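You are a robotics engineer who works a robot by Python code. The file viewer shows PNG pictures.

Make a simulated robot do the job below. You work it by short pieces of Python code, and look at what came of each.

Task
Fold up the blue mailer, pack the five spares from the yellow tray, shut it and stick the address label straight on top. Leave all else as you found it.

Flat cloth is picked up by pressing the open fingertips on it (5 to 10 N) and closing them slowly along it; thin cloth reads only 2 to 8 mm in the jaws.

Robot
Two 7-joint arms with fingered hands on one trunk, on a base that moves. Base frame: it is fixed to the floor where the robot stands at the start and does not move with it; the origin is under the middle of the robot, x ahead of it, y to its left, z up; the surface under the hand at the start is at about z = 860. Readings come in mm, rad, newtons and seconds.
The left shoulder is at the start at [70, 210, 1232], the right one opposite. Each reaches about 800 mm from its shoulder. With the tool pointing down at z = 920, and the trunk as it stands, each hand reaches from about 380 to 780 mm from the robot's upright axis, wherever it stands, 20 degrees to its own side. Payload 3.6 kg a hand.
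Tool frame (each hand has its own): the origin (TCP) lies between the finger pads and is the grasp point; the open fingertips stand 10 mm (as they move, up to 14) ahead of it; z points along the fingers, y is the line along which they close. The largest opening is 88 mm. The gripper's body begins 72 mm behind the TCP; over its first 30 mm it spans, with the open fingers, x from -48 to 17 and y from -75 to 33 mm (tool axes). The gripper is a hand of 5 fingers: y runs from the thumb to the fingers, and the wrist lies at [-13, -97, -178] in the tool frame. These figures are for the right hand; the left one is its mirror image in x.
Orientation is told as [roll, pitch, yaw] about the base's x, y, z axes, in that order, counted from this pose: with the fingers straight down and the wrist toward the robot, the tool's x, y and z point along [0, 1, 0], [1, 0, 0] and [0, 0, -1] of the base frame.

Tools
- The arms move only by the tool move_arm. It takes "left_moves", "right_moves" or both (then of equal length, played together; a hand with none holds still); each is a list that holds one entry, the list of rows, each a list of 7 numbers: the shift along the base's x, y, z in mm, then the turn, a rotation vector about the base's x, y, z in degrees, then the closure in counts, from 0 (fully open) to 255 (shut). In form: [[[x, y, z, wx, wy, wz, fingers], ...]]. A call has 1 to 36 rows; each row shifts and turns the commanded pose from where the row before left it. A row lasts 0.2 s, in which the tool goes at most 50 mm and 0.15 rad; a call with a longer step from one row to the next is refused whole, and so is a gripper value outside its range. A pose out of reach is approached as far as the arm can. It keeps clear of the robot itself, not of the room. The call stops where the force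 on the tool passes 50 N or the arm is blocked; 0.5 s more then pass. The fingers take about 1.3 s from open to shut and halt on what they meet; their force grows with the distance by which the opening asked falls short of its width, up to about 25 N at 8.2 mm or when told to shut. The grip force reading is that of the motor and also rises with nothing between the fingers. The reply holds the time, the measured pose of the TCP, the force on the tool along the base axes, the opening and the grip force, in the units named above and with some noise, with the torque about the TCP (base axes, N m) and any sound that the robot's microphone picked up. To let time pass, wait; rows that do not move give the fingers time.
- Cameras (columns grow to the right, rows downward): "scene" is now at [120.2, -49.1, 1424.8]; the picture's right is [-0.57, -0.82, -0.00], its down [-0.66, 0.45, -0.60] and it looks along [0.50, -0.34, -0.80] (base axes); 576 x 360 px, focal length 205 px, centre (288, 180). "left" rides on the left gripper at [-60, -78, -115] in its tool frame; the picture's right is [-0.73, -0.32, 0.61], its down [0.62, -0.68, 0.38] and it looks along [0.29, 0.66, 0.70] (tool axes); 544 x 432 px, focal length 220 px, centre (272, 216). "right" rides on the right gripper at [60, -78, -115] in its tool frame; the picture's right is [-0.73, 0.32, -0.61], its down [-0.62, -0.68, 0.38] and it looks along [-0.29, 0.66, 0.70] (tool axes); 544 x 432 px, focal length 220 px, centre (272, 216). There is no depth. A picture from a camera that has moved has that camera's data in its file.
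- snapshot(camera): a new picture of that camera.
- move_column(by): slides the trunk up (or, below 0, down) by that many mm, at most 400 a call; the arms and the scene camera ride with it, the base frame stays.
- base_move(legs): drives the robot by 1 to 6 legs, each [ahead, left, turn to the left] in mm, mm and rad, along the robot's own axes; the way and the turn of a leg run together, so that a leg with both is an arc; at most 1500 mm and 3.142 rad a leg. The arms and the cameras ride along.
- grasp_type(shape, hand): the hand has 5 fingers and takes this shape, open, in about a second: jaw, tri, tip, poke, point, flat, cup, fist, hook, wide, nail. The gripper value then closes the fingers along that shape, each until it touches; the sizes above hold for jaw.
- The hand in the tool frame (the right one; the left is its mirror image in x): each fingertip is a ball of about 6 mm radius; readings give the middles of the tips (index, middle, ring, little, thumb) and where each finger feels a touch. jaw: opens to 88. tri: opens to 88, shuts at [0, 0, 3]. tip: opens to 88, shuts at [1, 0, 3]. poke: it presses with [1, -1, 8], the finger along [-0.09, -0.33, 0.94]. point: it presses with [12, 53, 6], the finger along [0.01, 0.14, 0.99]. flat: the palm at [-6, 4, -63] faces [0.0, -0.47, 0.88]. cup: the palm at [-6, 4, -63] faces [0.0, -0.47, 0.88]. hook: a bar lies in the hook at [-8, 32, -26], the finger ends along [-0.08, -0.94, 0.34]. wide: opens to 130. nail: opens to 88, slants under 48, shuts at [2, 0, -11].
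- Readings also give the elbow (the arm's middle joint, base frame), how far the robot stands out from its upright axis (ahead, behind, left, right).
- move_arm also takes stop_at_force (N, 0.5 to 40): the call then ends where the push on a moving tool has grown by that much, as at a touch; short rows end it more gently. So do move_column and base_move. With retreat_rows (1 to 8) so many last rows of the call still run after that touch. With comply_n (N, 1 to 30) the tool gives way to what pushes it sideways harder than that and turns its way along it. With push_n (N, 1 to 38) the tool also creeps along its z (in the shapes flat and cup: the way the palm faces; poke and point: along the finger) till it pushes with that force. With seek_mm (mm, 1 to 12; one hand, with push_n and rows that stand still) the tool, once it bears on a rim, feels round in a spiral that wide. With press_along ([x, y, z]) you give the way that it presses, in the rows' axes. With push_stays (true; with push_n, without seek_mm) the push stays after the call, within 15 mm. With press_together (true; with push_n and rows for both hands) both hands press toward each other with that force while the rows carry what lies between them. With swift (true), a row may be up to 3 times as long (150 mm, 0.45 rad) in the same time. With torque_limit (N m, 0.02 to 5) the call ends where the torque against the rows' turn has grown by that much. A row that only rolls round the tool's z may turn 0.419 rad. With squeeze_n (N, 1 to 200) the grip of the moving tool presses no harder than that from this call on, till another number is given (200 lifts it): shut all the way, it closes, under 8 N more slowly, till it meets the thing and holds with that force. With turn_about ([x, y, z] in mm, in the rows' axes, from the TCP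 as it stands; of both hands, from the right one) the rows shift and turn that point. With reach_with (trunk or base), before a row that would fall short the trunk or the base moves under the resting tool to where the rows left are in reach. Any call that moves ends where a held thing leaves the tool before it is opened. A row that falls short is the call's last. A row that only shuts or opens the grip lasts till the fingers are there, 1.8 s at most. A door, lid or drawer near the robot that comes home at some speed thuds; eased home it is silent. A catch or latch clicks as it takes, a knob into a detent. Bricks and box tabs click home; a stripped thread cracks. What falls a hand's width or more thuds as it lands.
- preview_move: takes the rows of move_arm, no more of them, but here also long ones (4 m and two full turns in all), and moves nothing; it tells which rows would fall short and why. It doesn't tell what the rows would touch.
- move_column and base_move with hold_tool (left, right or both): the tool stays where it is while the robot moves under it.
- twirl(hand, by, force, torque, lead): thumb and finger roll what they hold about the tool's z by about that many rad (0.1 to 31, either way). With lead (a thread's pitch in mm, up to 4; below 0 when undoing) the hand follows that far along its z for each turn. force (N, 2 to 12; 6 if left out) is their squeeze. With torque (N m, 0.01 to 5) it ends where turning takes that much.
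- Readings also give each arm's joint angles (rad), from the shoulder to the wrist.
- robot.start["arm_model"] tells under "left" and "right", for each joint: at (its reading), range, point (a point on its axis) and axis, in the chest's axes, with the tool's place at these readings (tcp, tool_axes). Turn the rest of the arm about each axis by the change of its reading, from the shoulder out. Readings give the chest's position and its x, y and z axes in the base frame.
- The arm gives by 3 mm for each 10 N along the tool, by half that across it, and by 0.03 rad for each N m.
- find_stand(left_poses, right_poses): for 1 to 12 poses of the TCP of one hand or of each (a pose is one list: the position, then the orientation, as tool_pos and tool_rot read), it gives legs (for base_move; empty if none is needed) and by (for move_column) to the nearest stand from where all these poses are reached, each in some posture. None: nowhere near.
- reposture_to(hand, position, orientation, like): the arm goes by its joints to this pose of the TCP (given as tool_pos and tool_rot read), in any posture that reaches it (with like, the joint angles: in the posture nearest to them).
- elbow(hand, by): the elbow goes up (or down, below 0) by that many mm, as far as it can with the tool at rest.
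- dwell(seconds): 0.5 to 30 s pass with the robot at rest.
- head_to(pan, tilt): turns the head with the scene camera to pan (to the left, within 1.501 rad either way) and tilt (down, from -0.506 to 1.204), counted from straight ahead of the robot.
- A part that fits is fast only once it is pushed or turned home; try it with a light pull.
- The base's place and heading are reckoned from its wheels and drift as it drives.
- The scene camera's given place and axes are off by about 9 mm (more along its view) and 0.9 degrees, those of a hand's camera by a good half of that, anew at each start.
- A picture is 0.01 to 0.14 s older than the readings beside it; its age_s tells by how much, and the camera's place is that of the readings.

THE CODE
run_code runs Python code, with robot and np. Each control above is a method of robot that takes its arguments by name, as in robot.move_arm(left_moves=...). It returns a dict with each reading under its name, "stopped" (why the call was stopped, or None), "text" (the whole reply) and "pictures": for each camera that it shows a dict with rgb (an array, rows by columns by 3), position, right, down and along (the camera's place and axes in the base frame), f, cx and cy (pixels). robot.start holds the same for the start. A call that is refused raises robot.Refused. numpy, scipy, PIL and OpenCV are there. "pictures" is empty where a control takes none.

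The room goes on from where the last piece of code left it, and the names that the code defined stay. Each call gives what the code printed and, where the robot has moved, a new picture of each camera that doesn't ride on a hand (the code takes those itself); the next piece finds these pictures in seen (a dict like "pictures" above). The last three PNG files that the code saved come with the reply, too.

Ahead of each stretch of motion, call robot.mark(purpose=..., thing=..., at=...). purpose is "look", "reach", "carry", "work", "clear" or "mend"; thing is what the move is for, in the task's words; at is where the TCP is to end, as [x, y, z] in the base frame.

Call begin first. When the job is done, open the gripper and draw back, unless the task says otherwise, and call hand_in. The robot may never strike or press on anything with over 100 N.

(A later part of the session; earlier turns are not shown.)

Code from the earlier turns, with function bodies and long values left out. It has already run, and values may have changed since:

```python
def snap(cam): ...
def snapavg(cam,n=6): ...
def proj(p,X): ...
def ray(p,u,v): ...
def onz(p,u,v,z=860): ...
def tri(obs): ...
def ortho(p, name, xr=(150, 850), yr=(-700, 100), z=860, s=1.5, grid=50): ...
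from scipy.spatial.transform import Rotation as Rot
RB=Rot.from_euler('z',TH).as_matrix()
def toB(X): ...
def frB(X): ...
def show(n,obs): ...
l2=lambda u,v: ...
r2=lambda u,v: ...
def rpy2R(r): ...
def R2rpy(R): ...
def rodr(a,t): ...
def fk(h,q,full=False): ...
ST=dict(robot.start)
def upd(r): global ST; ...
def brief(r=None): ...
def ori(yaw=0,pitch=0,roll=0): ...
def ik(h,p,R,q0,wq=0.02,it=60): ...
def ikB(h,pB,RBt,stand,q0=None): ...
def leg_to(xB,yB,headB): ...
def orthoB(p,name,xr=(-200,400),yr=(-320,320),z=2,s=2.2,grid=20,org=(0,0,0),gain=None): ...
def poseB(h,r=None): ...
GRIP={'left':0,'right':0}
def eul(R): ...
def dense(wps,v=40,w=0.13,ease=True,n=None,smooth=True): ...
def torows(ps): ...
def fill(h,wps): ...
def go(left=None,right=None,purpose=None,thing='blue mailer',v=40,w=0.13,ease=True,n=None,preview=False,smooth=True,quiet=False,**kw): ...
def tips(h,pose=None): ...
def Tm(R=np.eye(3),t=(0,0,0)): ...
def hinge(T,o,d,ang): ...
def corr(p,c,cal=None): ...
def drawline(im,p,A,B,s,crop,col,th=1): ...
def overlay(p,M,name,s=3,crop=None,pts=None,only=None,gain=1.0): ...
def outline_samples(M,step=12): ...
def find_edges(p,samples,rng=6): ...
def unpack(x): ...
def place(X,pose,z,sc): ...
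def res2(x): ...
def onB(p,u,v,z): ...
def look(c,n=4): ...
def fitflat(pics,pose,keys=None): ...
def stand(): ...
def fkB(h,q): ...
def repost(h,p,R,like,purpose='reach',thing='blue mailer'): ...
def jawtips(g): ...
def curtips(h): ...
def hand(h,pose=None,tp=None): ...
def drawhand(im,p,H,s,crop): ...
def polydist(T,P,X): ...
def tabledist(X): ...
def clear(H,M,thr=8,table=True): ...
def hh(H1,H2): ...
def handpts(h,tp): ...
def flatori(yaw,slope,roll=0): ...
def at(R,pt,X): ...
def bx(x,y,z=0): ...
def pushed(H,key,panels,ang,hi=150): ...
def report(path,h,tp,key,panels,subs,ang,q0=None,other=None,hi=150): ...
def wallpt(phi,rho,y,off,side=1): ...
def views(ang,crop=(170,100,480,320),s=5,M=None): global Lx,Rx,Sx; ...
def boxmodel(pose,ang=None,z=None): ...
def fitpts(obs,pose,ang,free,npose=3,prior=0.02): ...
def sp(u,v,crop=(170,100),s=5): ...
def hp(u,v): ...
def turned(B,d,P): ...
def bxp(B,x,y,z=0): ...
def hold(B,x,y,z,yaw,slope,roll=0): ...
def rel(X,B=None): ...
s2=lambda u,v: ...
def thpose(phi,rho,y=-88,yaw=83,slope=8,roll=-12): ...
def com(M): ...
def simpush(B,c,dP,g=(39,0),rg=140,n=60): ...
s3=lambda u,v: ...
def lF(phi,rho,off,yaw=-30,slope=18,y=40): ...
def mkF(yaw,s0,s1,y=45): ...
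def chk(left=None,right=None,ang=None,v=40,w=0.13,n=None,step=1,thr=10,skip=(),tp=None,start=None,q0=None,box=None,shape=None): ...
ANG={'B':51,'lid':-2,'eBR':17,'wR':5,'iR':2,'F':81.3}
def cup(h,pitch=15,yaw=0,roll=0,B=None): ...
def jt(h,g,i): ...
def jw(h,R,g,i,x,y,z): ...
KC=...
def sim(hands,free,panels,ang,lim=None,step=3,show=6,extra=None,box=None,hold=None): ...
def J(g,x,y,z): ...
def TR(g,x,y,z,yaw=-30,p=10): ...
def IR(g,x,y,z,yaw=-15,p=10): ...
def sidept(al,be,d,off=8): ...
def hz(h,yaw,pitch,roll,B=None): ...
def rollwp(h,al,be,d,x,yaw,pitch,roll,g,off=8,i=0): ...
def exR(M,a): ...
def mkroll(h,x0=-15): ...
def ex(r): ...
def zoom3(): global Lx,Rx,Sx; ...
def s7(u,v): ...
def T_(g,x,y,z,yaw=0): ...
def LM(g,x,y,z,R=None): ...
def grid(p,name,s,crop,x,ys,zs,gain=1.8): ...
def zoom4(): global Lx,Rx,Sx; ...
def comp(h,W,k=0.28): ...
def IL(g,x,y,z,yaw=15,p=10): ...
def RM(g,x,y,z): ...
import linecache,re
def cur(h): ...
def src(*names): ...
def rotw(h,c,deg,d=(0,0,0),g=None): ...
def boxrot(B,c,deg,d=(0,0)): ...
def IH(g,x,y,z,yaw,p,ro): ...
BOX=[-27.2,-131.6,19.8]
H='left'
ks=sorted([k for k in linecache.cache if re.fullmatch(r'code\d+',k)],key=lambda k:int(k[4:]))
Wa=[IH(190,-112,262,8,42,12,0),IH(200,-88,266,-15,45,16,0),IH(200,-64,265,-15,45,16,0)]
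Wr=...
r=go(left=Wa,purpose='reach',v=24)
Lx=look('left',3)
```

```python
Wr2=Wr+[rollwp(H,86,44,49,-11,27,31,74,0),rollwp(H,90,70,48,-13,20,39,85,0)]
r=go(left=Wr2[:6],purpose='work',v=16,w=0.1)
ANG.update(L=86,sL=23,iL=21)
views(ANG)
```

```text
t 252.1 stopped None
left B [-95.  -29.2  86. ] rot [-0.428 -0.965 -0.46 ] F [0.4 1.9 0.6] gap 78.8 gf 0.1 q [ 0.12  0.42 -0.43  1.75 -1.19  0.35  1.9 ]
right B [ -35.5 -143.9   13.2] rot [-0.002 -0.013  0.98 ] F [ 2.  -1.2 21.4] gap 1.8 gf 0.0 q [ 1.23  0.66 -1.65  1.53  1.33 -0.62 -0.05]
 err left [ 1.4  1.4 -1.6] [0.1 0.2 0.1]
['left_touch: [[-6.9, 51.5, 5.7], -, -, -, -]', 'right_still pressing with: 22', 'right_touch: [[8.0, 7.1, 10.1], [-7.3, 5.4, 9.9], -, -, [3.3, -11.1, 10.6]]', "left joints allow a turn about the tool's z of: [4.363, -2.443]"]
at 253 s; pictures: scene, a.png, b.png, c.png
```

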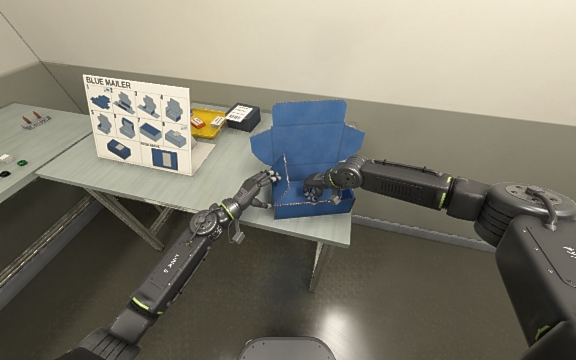

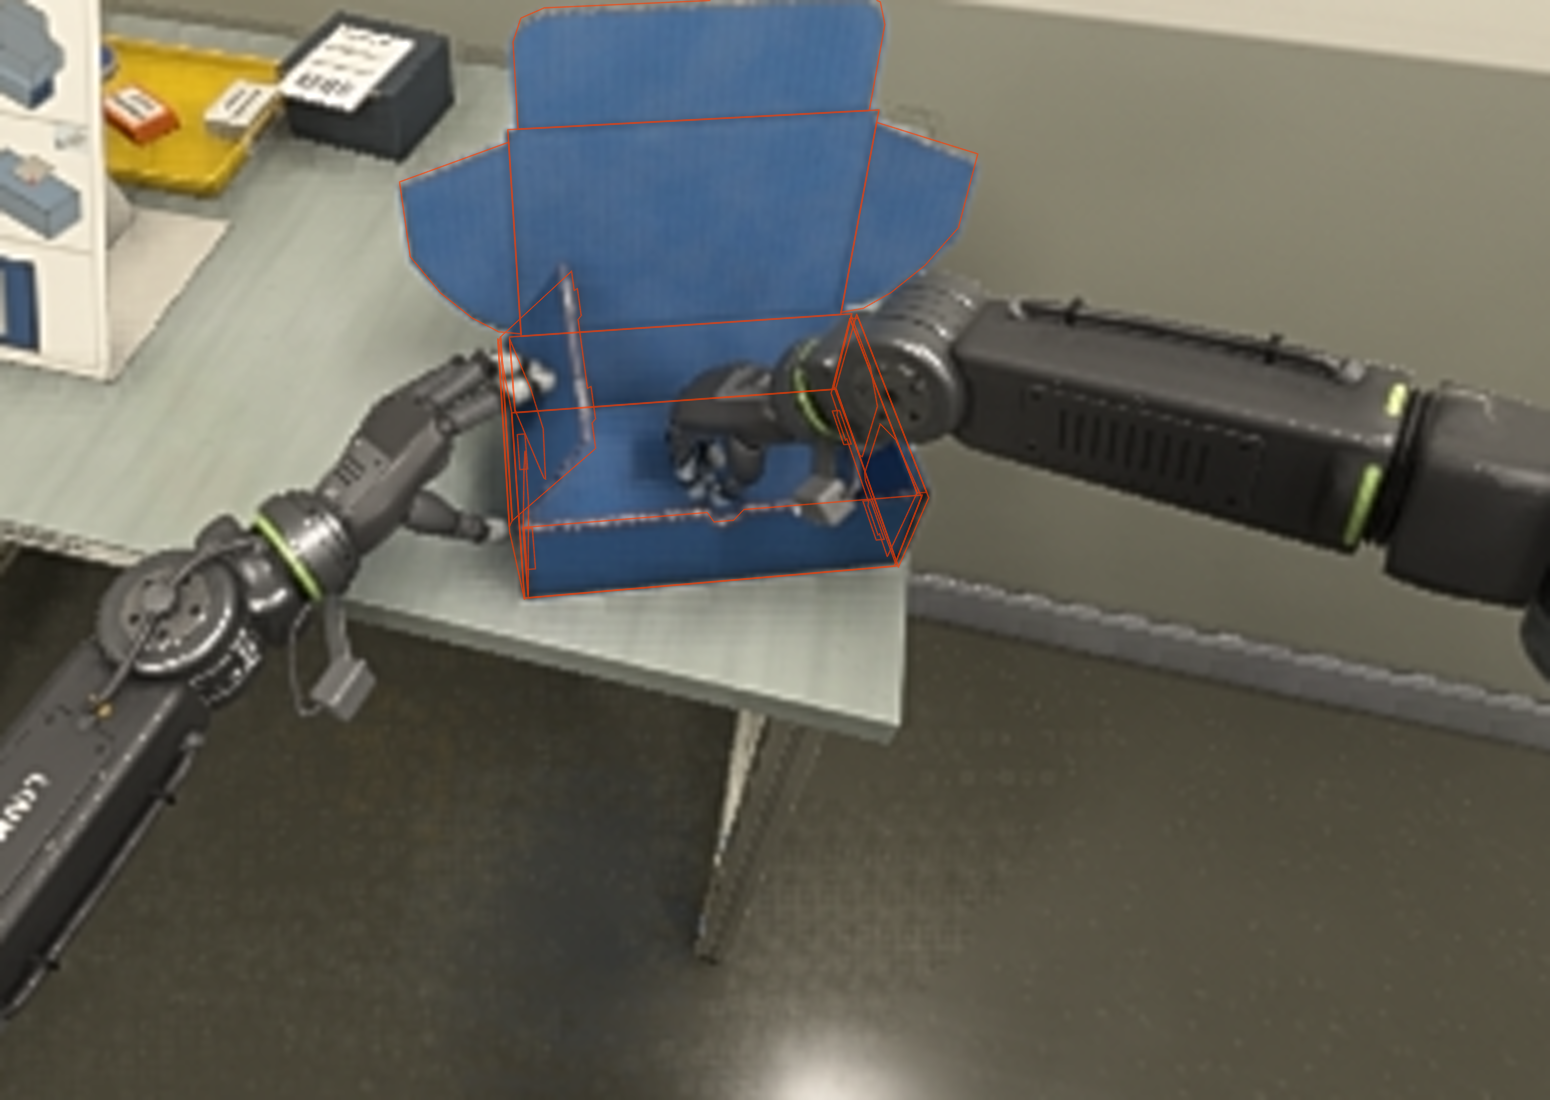

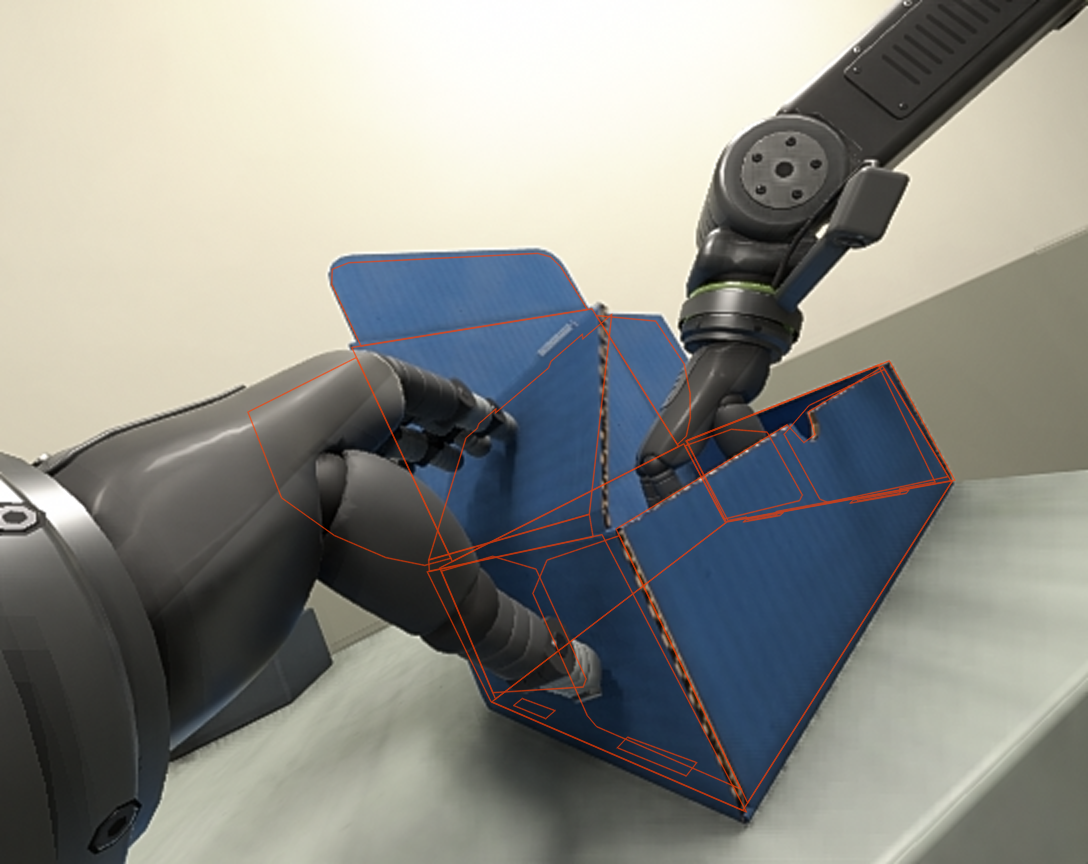

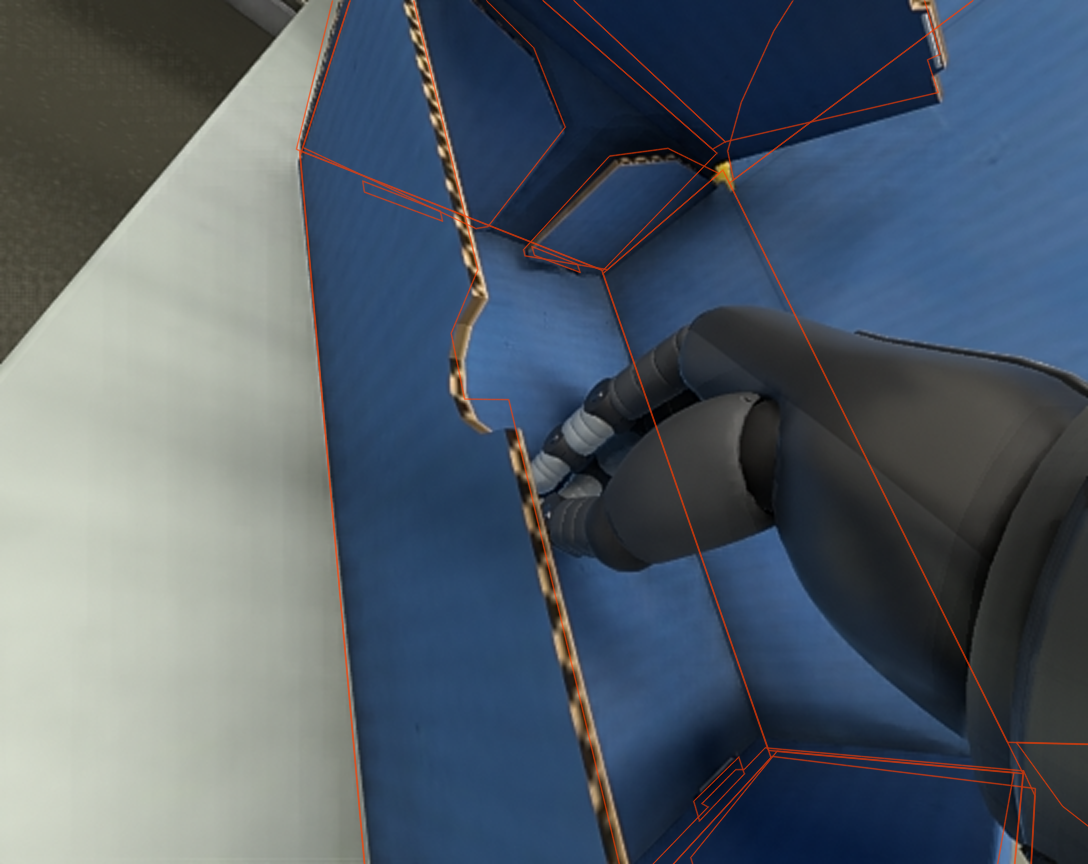

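```python
for be in (60,75,90,105,120,135):
    M=boxmodel(BOX,{**ANG,'L':90,'sL':be/2,'iL':be/2});print(be,clear(hand('right'),{'iL':M['iL']},60,False))
Wq=[rollwp(H,90,70,48,-13,20,39,85,0),rollwp(H,90,92,48,-15,14,49,90,40),rollwp(H,90,120,50,-15,8,64,90,105),rollwp(H,90,150,55,-15,3,80,90,168),rollwp(H,90,174,62,-15,0,90,90,222)]
c0=cur('left')
sim({H:([c0]+Wq,jawtips)},['L','sL','iL'],['L','sL','iL'],{**ANG,'L':88,'sL':22,'iL':20},lim={'L':(0,90.5),'sL':(0,95)},show=4,hold=hand('right'))
for w_ in Wq: print(rel(w_[0]).round(0),[rel(w_[0]+w_[1]@jt(H,w_[2],i)).round(0).tolist() for i in (0,1,3,4)])
_=go(left=Wq,preview=True,v=12,w=0.08)
```

```text
60 {'iL': ('index', 57)}
75 {'iL': ('index', 38)}
90 {'iL': ('index', 26)}
105 {'iL': ('index', 25)}
120 {'iL': ('index', 30)}
135 {'iL': ('index', 42)}
0 [-29, 119, 82, 0] {'L': 88, 'sL': 22, 'iL': 20} {'L': 'thumb4@[41, 52]', 'iL': 'index2@[45, 9]'} T35 (90, 'index', 'index')
4 [-27, 113, 76, 0] {'L': 90, 'sL': 26, 'iL': 24} {'iL': 'index-0@[44, 11]'} T30 (77, 'index', 'index')
8 [-25, 108, 71, 0] {'L': 90, 'sL': 33, 'iL': 30} {'L': 'thumb4@[31, 42]', 'iL': 'index-0@[46, 12]'} T25 (66, 'index', 'index')
12 [-22, 105, 66, 7] {'L': 90, 'sL': 38, 'iL': 35} {'iL': 'index-0@[47, 13]'} T24 (58, 'index', 'index')
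16 [-20, 103, 63, 26] {'L': 90, 'sL': 44, 'iL': 40} {'iL': 'index-0@[47, 14]'} T25 (51, 'index', 'index')
20 [-18, 101, 59, 48] {'L': 90, 'sL': 50, 'iL': 45} {'L': 'thumb3@[32, 25]', 'iL': 'middle-0@[45, 1]'} T27 (47, 'index', 'index')
24 [-16, 99, 55, 76] {'L': 90, 'sL': 56, 'iL': 52} {'L': 'thumb0@[33, 21]', 'iL': 'middle-0@[46, 1]'} T28 (45, 'index', 'index')
28 [-14, 98, 50, 103] {'L': 90, 'sL': 63, 'iL': 56} {'eFL': 'thumb3@[57, 36]', 'L': 'thumb-3@[34, 18]', 'iL': 'middle-0@[48, 1]'} T29 (45, 'middle', 'index')
32 [-13, 98, 44, 129] {'L': 90, 'sL': 69, 'iL': 62} {'eFL': 'thumb1@[60, 34]', 'L': 'thumb-5@[32, 16]', 'iL': 'middle-0@[50, 1]'} T27 (43, 'middle', 'index')
36 [-12, 100, 37, 155] {'L': 90, 'sL': 75, 'iL': 69} {'eFL': 'thumb0@[62, 31]', 'L': 'thumb-6@[29, 13]', 'iL': 'middle-0@[53, 1]'} T24 (44, 'middle', 'index')
40 [-11, 104, 29, 186] {'L': 90, 'sL': 81, 'iL': 77} {'eFL': 'thumb-0@[64, 26]', 'L': 'thumb-7@[24, 11]', 'iL': 'middle-0@[56, 1]'} T19 (45, 'middle', 'index')
44 [-10, 112, 19, 222] {'L': 90, 'sL': 95, 'iL': 78} {'eFL': 'thumb2@[66, 18]', 'eBL': 'ring-4@[67, -16]', 'L': 'thumb-5@[16, 10]', 'sL': 'palm-1@[11, -25]', 'iL': 'palm-1@[-9, -25]'} T11 (51, 'middle', 'index')
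rest {'L': np.float64(88.0), 'sL': np.float64(50.0), 'iL': np.float64(41.0)}
[-23. 106.  68.] [[-13.0, 75.0, 105.0], [0.0, 79.0, 104.0], [20.0, 105.0, 113.0], [-38.0, 133.0, 29.0]]
[-18. 102.  61.] [[-15.0, 68.0, 87.0], [-1.0, 70.0, 87.0], [22.0, 89.0, 99.0], [-26.0, 132.0, 31.0]]
[-14.  98.  50.] [[-15.0, 68.0, 61.0], [-1.0, 69.0, 61.0], [25.0, 81.0, 76.0], [-18.0, 126.0, 34.0]]
[-11. 101.  33.] [[-15.0, 80.0, 34.0], [-1.0, 81.0, 34.0], [26.0, 84.0, 49.0], [-12.0, 122.0, 27.0]]
[-10. 112.  19.] [[-15.0, 100.0, 16.0], [-1.0, 100.0, 16.0], [26.0, 99.0, 29.0], [-10.0, 124.0, 16.0]]
19 rows; every row is in reach
left fingertips at the last pose, as now bent (base frame): [[278.0, -432.0, 879.0], [294.0, -438.0, 880.0], [307.0, -436.0, 883.0], [320.0, -433.0, 899.0], [271.0, -340.0, 882.0]]
at 255 s; pictures: scene
```

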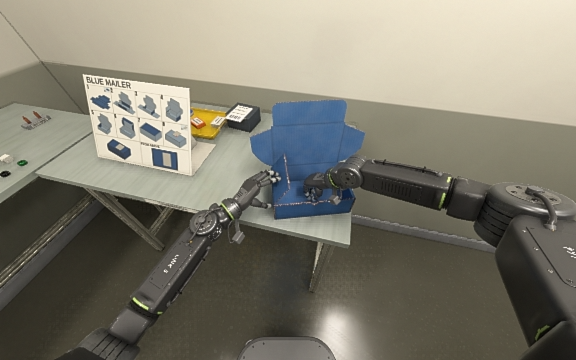

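```python
def rollg(be,d,x,yaw,pitch,roll,ty=128.0):
    best=min(range(0,256,2),key=lambda g:abs(rel((lambda w_:w_[0]+w_[1]@jt(H,g,4))(rollwp(H,90,be,d,x,yaw,pitch,roll,g)))[1]-ty))
    return rollwp(H,90,be,d,x,yaw,pitch,roll,best)
Wq=[rollwp(H,90,70,48,-13,20,39,85,0),rollg(92,48,-15,14,49,90,130),rollg(120,50,-15,8,64,90,129),rollg(150,55,-15,3,80,90,128),rollg(172,62,-15,0,90,90,127.5)]
print([w_[2] for w_ in Wq])
r=go(left=Wq,purpose='work',v=12,w=0.08,squeeze_n=200)
print(np.array([rel(t) for t in tips('left')]).round(1))
ANG.update(L=90,sL=88,iL=84)
views(ANG)
```

```text
[0, 50, 94, 150, 206]
t 259.5 stopped stopped in row 19 (left hand): the held thing left the tool; the commanded pose is now the measured one
left B [-74.2 -35.   27.3] rot [-0.002 -0.059 -1.429] F [ 0.4 -0.  -0.1] gap 38.1 gf 7.0 q [ 0.9   0.44 -1.03  1.35 -1.7   1.11  2.31]
right B [ -36.2 -143.5   13.4] rot [ 0.    -0.009  0.98 ] F [ 0.3 -3.6 23.6] gap 1.8 gf 0.1 q [ 1.23  0.66 -1.65  1.53  1.33 -0.62 -0.05]
 err left [ 0.4 -5.7  4.4] [-3.2 -1.1  0.6]
['left_touch: [[-4.6, 22.9, 6.2], -, -, -, [-0.8, -14.7, 1.9]]', 'right_still pressing with: 22', 'right_touch: [[9.0, 6.7, 9.4], -, -, -, [3.8, -9.9, 9.7]]', "left joints allow a turn about the tool's z of: [0.873, -0.873]", 'stopped in row 19 (left hand): the held thing left the tool; the commanded pose is now the measured one']
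[[-15.8  79.4  21.5]
 [ -2.   78.6  21.5]
 [ 11.4  71.9  26.2]
 [ 24.3  82.5  34.4]
 [-12.  126.1  20.9]]
at 260 s; pictures: scene, a.png, b.png, c.png
```

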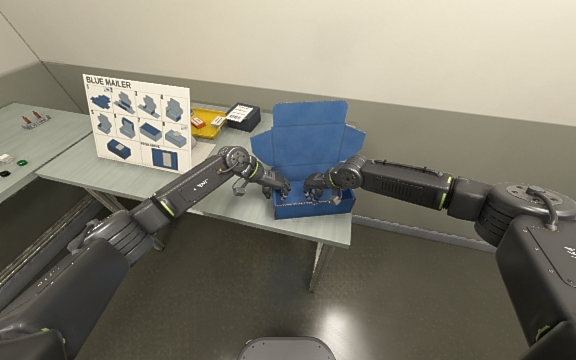

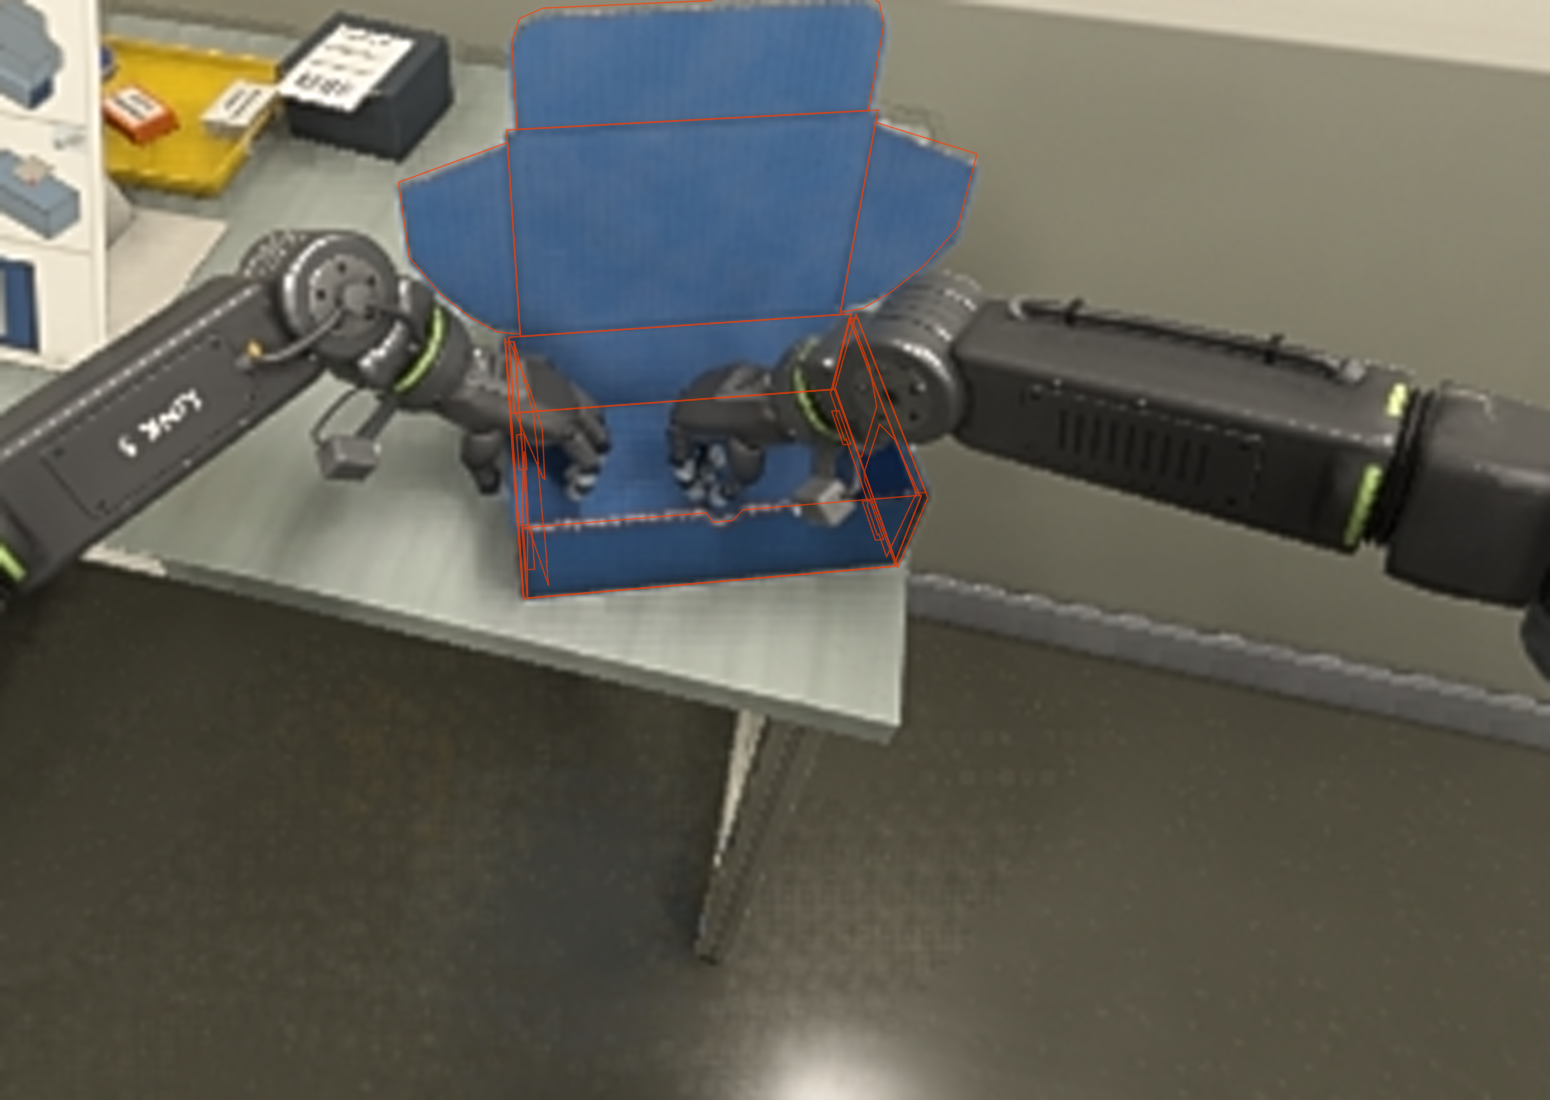

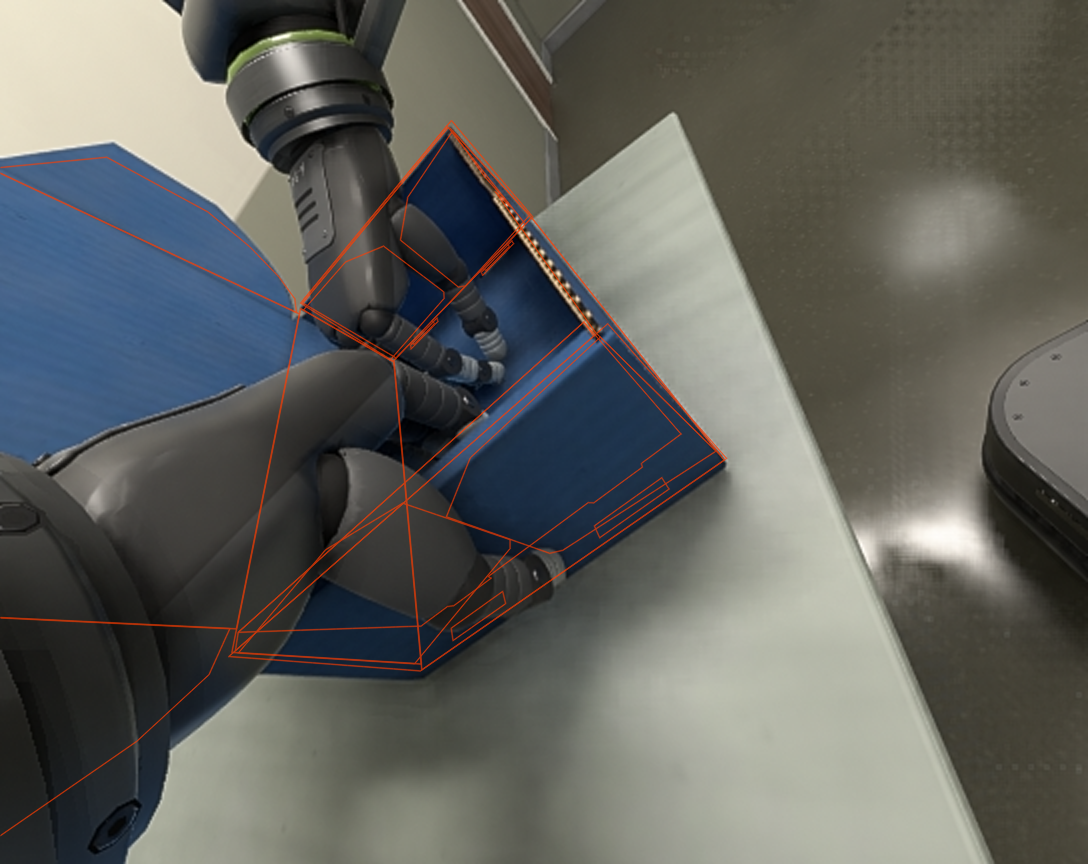

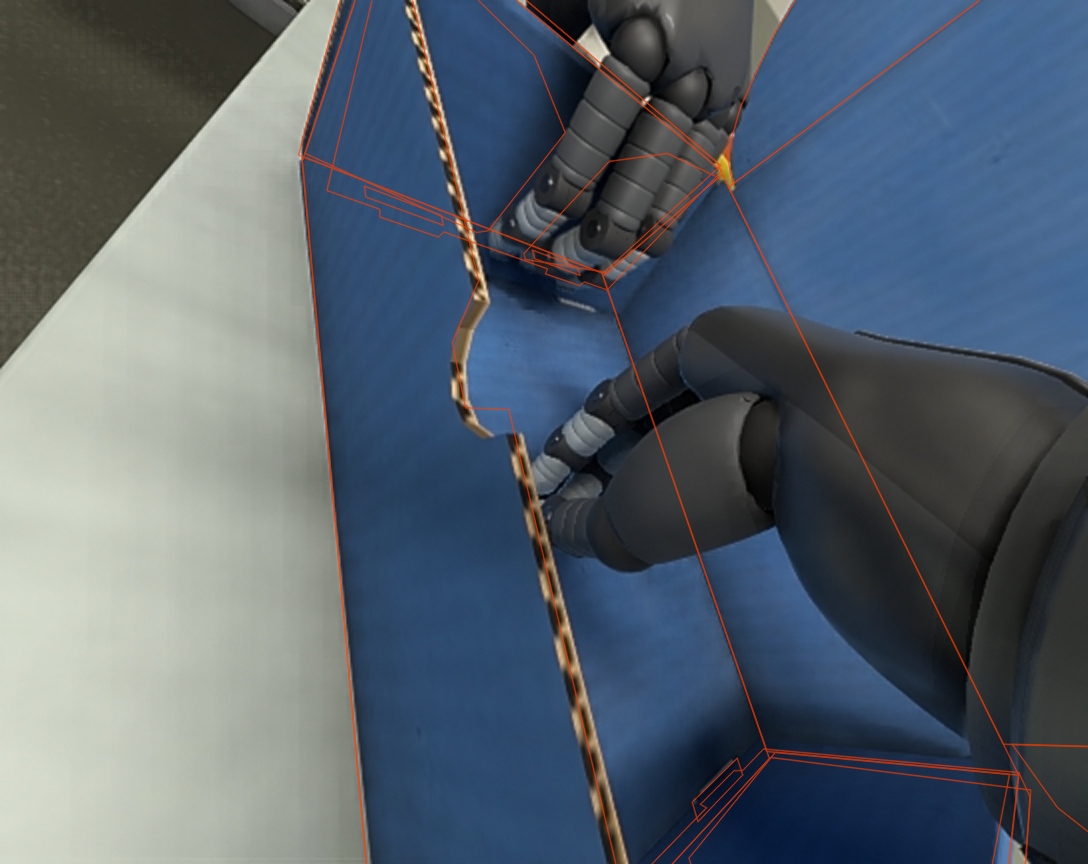

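```python
p,R=poseB('left');Rt=hz('left',0,90,90)
rv=RB@Rot.from_matrix(Rt@R.T).as_rotvec(degrees=True)/4
d=RB@(bx(0,1.3,0)-bx(0,0,0)+[0,0,-2.6])
robot.mark(purpose='work',thing='blue mailer',at=[float(x) for x in frB(bx(-10,116,13))])
rows=[[*map(float,d),*map(float,rv),255]]*4
r=upd(robot.move_arm(left_moves=[rows],squeeze_n=200));GRIP['left']=255;print(r['stopped'],r['left_finger_gap'],r['left_grasp_force'],np.array(r['left_contact_force'])@RB)
print(np.array([rel(t) for t in tips('left')]).round(1))
r=upd(robot.move_arm(left_moves=[[[0,0,0,0,0,0,255]]*8],comply_n=2));brief(r);ex(r)
print(np.array([rel(t) for t in tips('left')]).round(1))
views(ANG)
```

```text
None 23.1 24.8 [-2.6872051   3.40572001 15.3       ]
[[-15.1  95.3  19.6]
 [ -2.6  94.3  21.2]
 [ 11.5  94.7  22.5]
 [ 23.7  94.6  32.8]
 [-12.9 125.4  20.7]]
t 264.2 stopped None
left B [-77.2 -23.2  26.2] rot [ 0.006 -0.008 -1.436] F [ 0.6  6.4 -0.2] gap 12.9 gf 25.3 q [ 0.92  0.45 -1.05  1.36 -1.72  1.13  2.32]
right B [ -35.7 -143.1   13.6] rot [ 0.001 -0.006  0.979] F [ 1.  -4.  24.2] gap 1.3 gf 0.1 q [ 1.23  0.66 -1.65  1.53  1.33 -0.63 -0.05]
['left_mean force: [-0.38, 4.83, 3.51]', 'left_touch: [[-6.0, 6.4, 1.6], [9.1, 7.9, 0.7], [23.0, 6.9, -0.7], -, [-1.2, -3.3, 0.0]]', 'right_mean force: [0.52, -3.28, 22.77]', 'right_still pressing with: 22', 'right_touch: [-, -, -, -, [2.8, -10.6, 10.2]]', "left joints allow a turn about the tool's z of: [0.873, -0.873]"]
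[[-16.6 108.6  20.5]
 [ -1.5 108.1  22.2]
 [ 12.2 107.4  23.8]
 [ 25.1 107.3  32.2]
 [-10.9 125.3  22.2]]
at 264 s; pictures: scene, a.png, b.png, c.png
```

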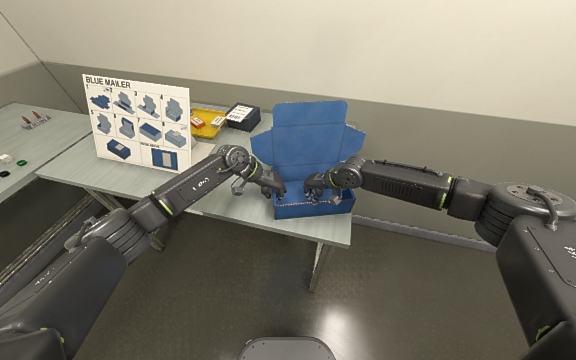

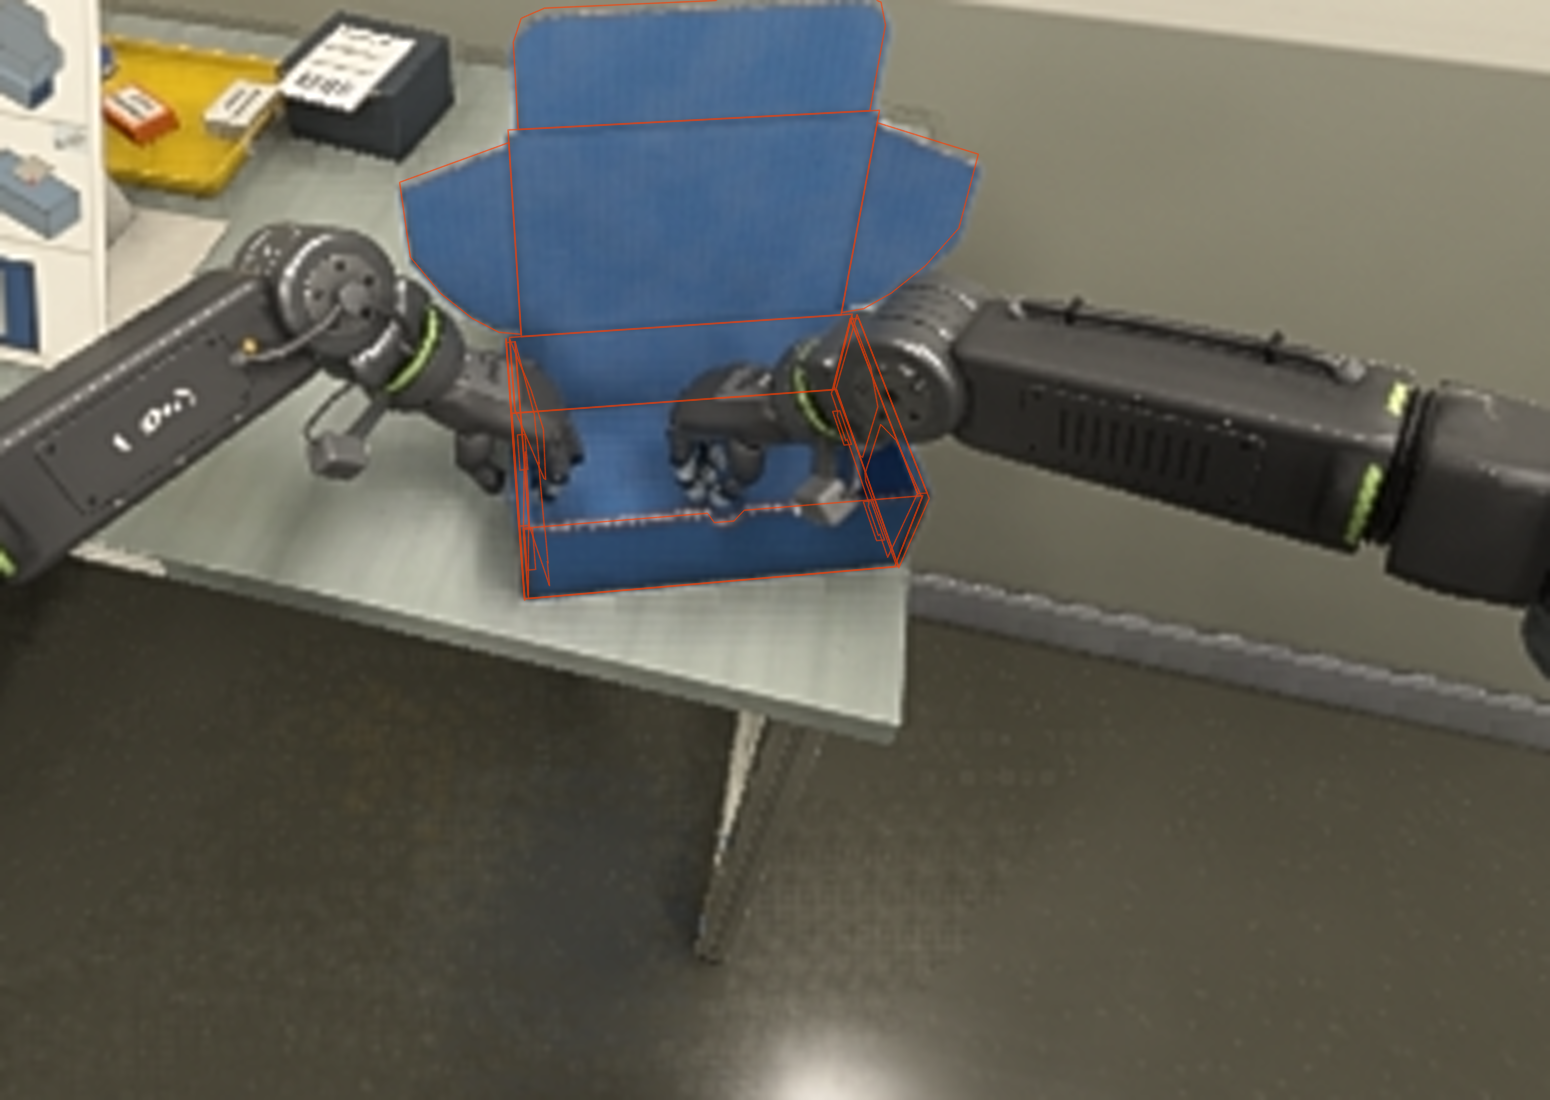

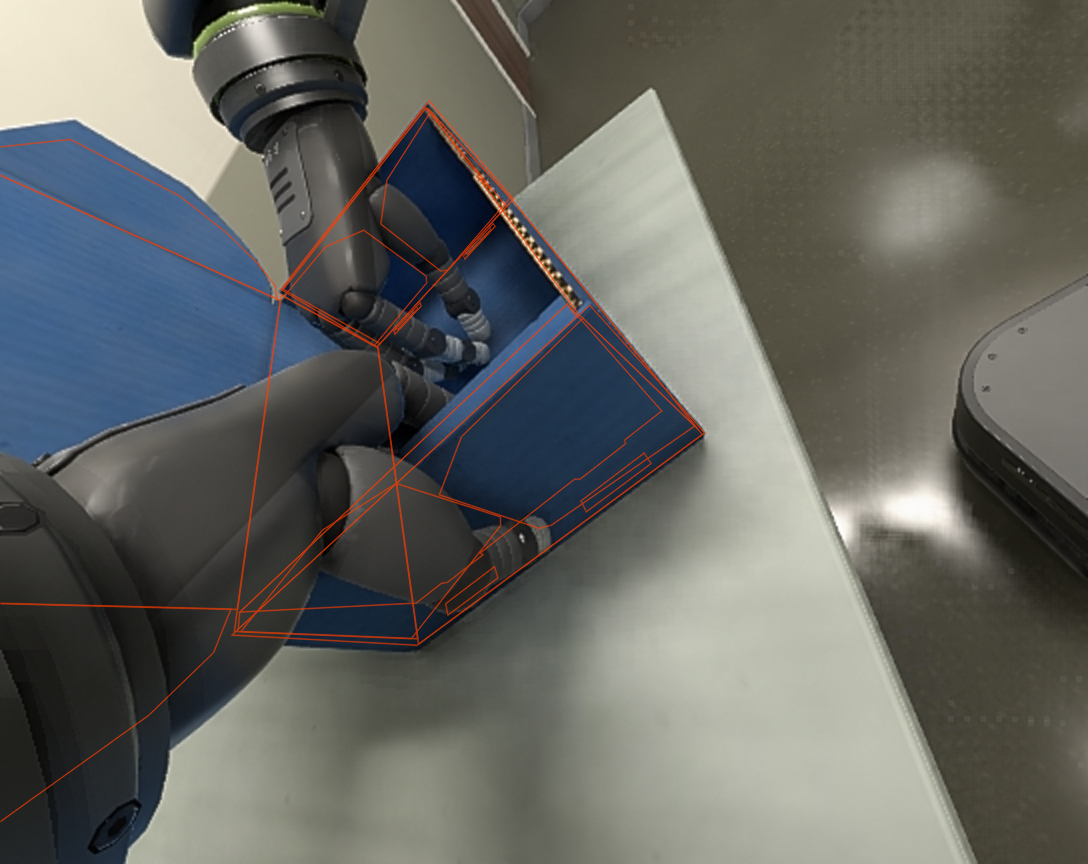

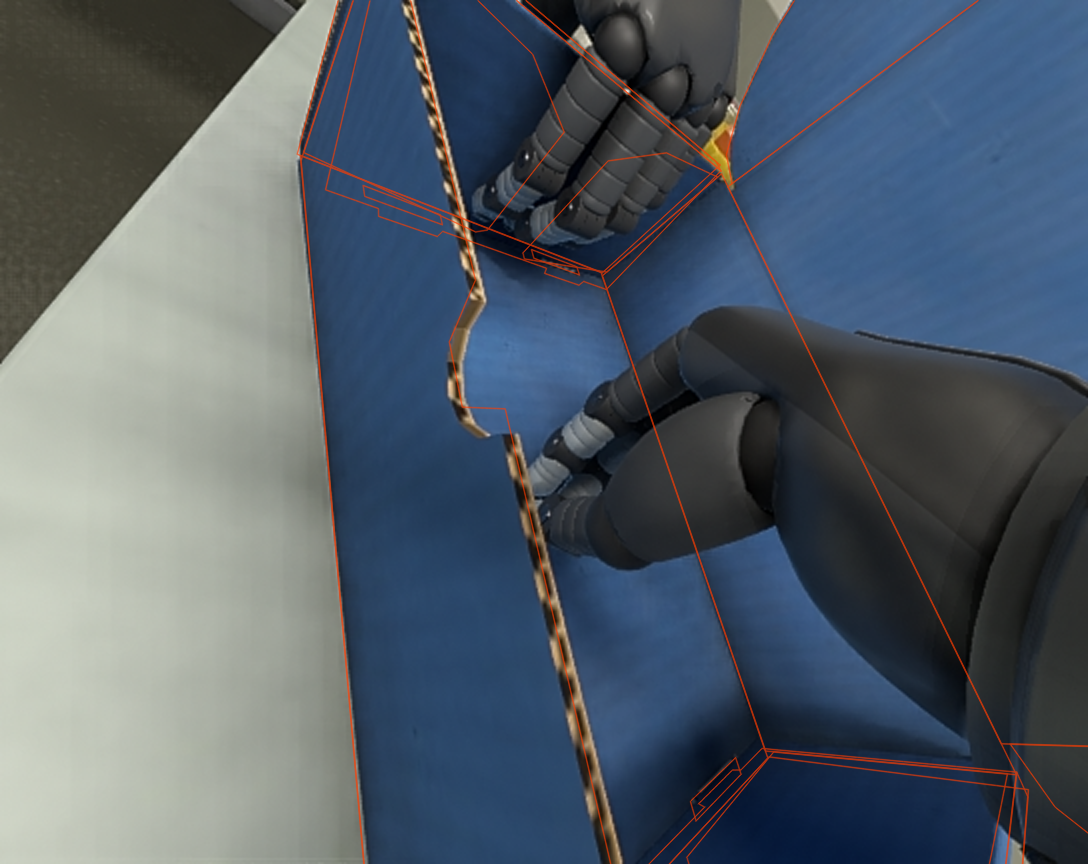

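```python
ANG.update(L=90.5,sL=88,iL=91,eBL=90,eFL=90)
Rq=ori(BOX[2]+30,2)
def RMq(g,x,y,z,R=None): return jw('right',Rq if R is None else R,g,1,x,y,z)
p,R=poseB('right')
Wp=[(bx(-10,-8,60),R,240),(bx(-35,20,112),ori(BOX[2]+38,1),170),RMq(110,-58,100,108),RMq(110,-57,115.5,96)]
chk(right=Wp,tp={'right':jawtips},thr=14,v=30)
chk(right=[RMq(110,-57,115.5,85)],start={'right':Wp[-1]},tp={'right':jawtips},thr=14,v=30)
_=go(right=Wp,preview=True,v=30)
overlay(Lx,boxmodel(BOX,ANG),'b.png',6,(200,110,370,250),only=['sL','F'],pts=[bx(-57,y,77.5) for y in (112,115,118,121)],gain=1.5)
```

```text
10 rows
0  r [-12, -8, 10] ik0/0.63 {'base': ('thumb', 0), 'table': ('thumb', 2)} (57, 'middle', 'index')
1  r [-11, -8, 20] ik0/0.62 {'base': ('thumb', 11), 'table': ('thumb', 12)} (56, 'middle', 'index')
2  r [-10, -8, 41] ik0/0.60 {} (59, 'middle', 'index')
3  r [-11, -7, 67] ik0/0.58 {} (64, 'middle', 'index')
4  r [-20, 3, 96] ik0/0.55 {} (62, 'middle', 'index')
5  r [-34, 19, 112] ik0/0.51 {} (55, 'middle', 'index')
6  r [-51, 37, 112] ik0/0.48 {} (41, 'index', 'index')
7  r [-72, 61, 112] ik0/0.45 {} (35, 'index', 'index')
8  r [-87, 84, 112] ik0/0.42 {} (32, 'palm', 'middle')
9  r [-89, 100, 108] ik0/0.40 {} (25, 'palm', 'middle')
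10  r [-88, 108, 100] ik0/0.40 {'L': ('middle', 14), 'sL': ('middle', 12), 'iL': ('middle', 13)} (19, 'palm', 'middle')
1 rows
0  r [-88, 108, 100] ik0/0.40 {'L': ('middle', 14), 'sL': ('middle', 12), 'iL': ('middle', 13)} (19, 'palm', 'middle')
1  r [-88, 108, 89] ik0/0.40 {'F': ('index', 11), 'eFL': ('middle', 8), 'L': ('middle', 4), 'sL': ('middle', 1), 'iL': ('middle', 2)} (15, 'palm', 'ring')
10 rows; every row is in reach
right fingertips at the last pose, as now bent (base frame): [[201.0, -396.0, 949.0], [211.0, -406.0, 949.0], [220.0, -417.0, 952.0], [229.0, -425.0, 963.0], [193.0, -408.0, 950.0]]
at 264 s; pictures: scene, b.png
```

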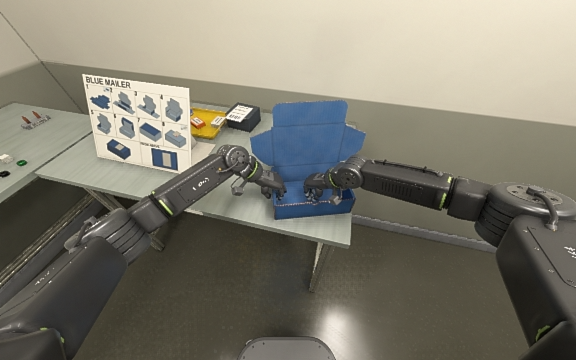

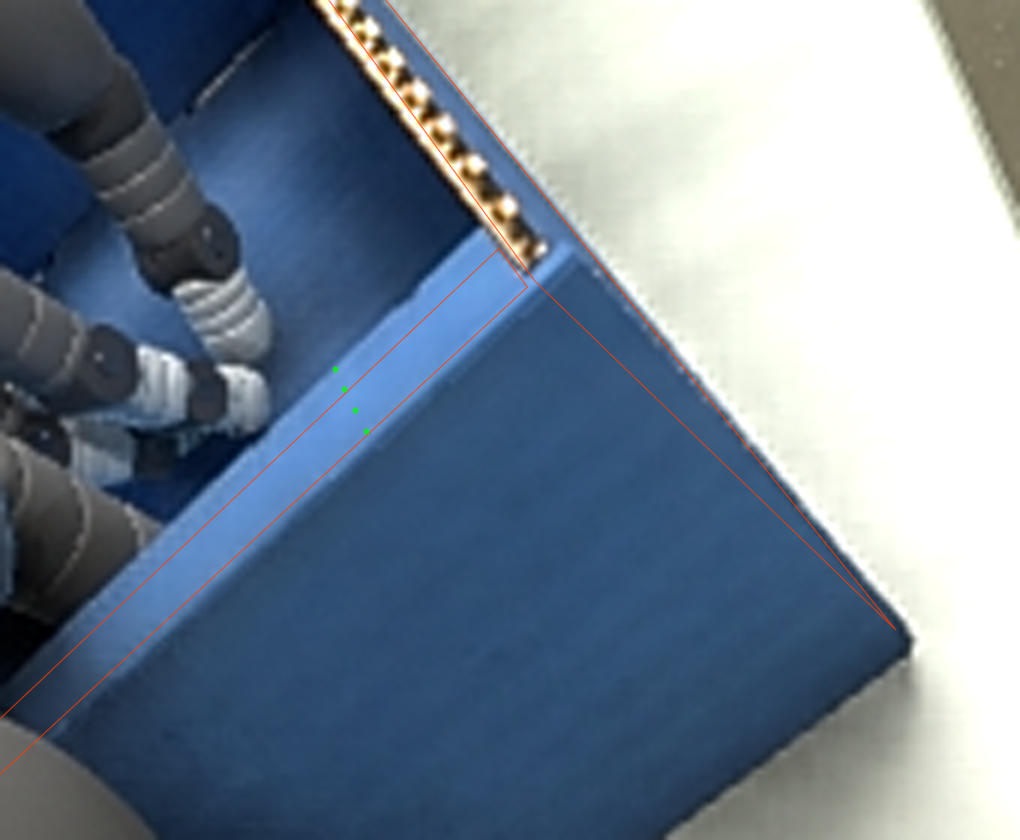

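```python
Wp=[(bx(-10,-8,60),R,240),(bx(-35,20,112),ori(BOX[2]+38,1),170),RMq(110,-58,100,106),RMq(110,-57,116,92)]
r=go(right=comp('right',Wp),purpose='reach',v=30)
print(np.array([rel(t) for t in tips('right')]).round(1));print(np.array([rel(t) for t in tips('left')]).round(1))
```

```text
t 266.8 stopped None
left B [-77.2 -25.6  25.1] rot [ 0.003 -0.009 -1.437] F [-0.8 -0.1  1.6] gap 10.2 gf 24.8 q [ 0.92  0.45 -1.05  1.36 -1.72  1.13  2.33]
right B [-147.1  -62.7   95.3] rot [0.004 0.033 0.653] F [ 0.6  0.5 -0.2] gap 50.1 gf 0.1 q [ 1.32  0.49 -1.6   1.98  0.8  -1.15  1.  ]
 err right [ -0.5  -2.  -11.4] [ 0.2  0.1 -0.1]
['left_touch: [[-0.9, 7.8, 2.0], [7.1, 8.0, 2.1], [23.8, 5.2, -0.3], -, [0.2, -0.8, 0.9]]', "right joints allow a turn about the tool's z of: [1.745, -2.269]"]
[[ -65.2  125.2   87.2]
 [ -57.7  112.4   87.8]
 [ -51.6  101.4   90.4]
 [ -43.1   92.   100.6]
 [-116.8   89.6   89.8]]
[[-12.  105.7  19.2]
 [ -2.5 105.8  19.5]
 [ 13.2 106.8  22. ]
 [ 23.7 106.3  31.8]
 [-10.9 122.1  20.2]]
at 267 s; pictures: scene
```

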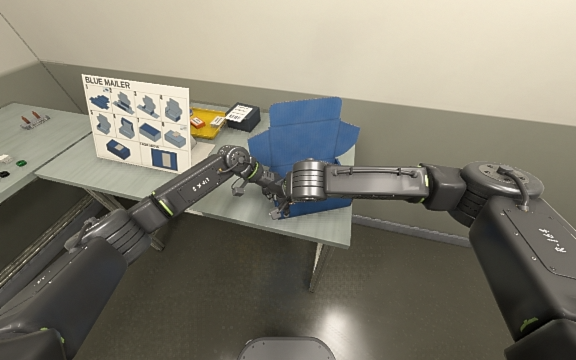

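```python
views(ANG)
```

```text
at 267 s; pictures: a.png, b.png, c.png
```

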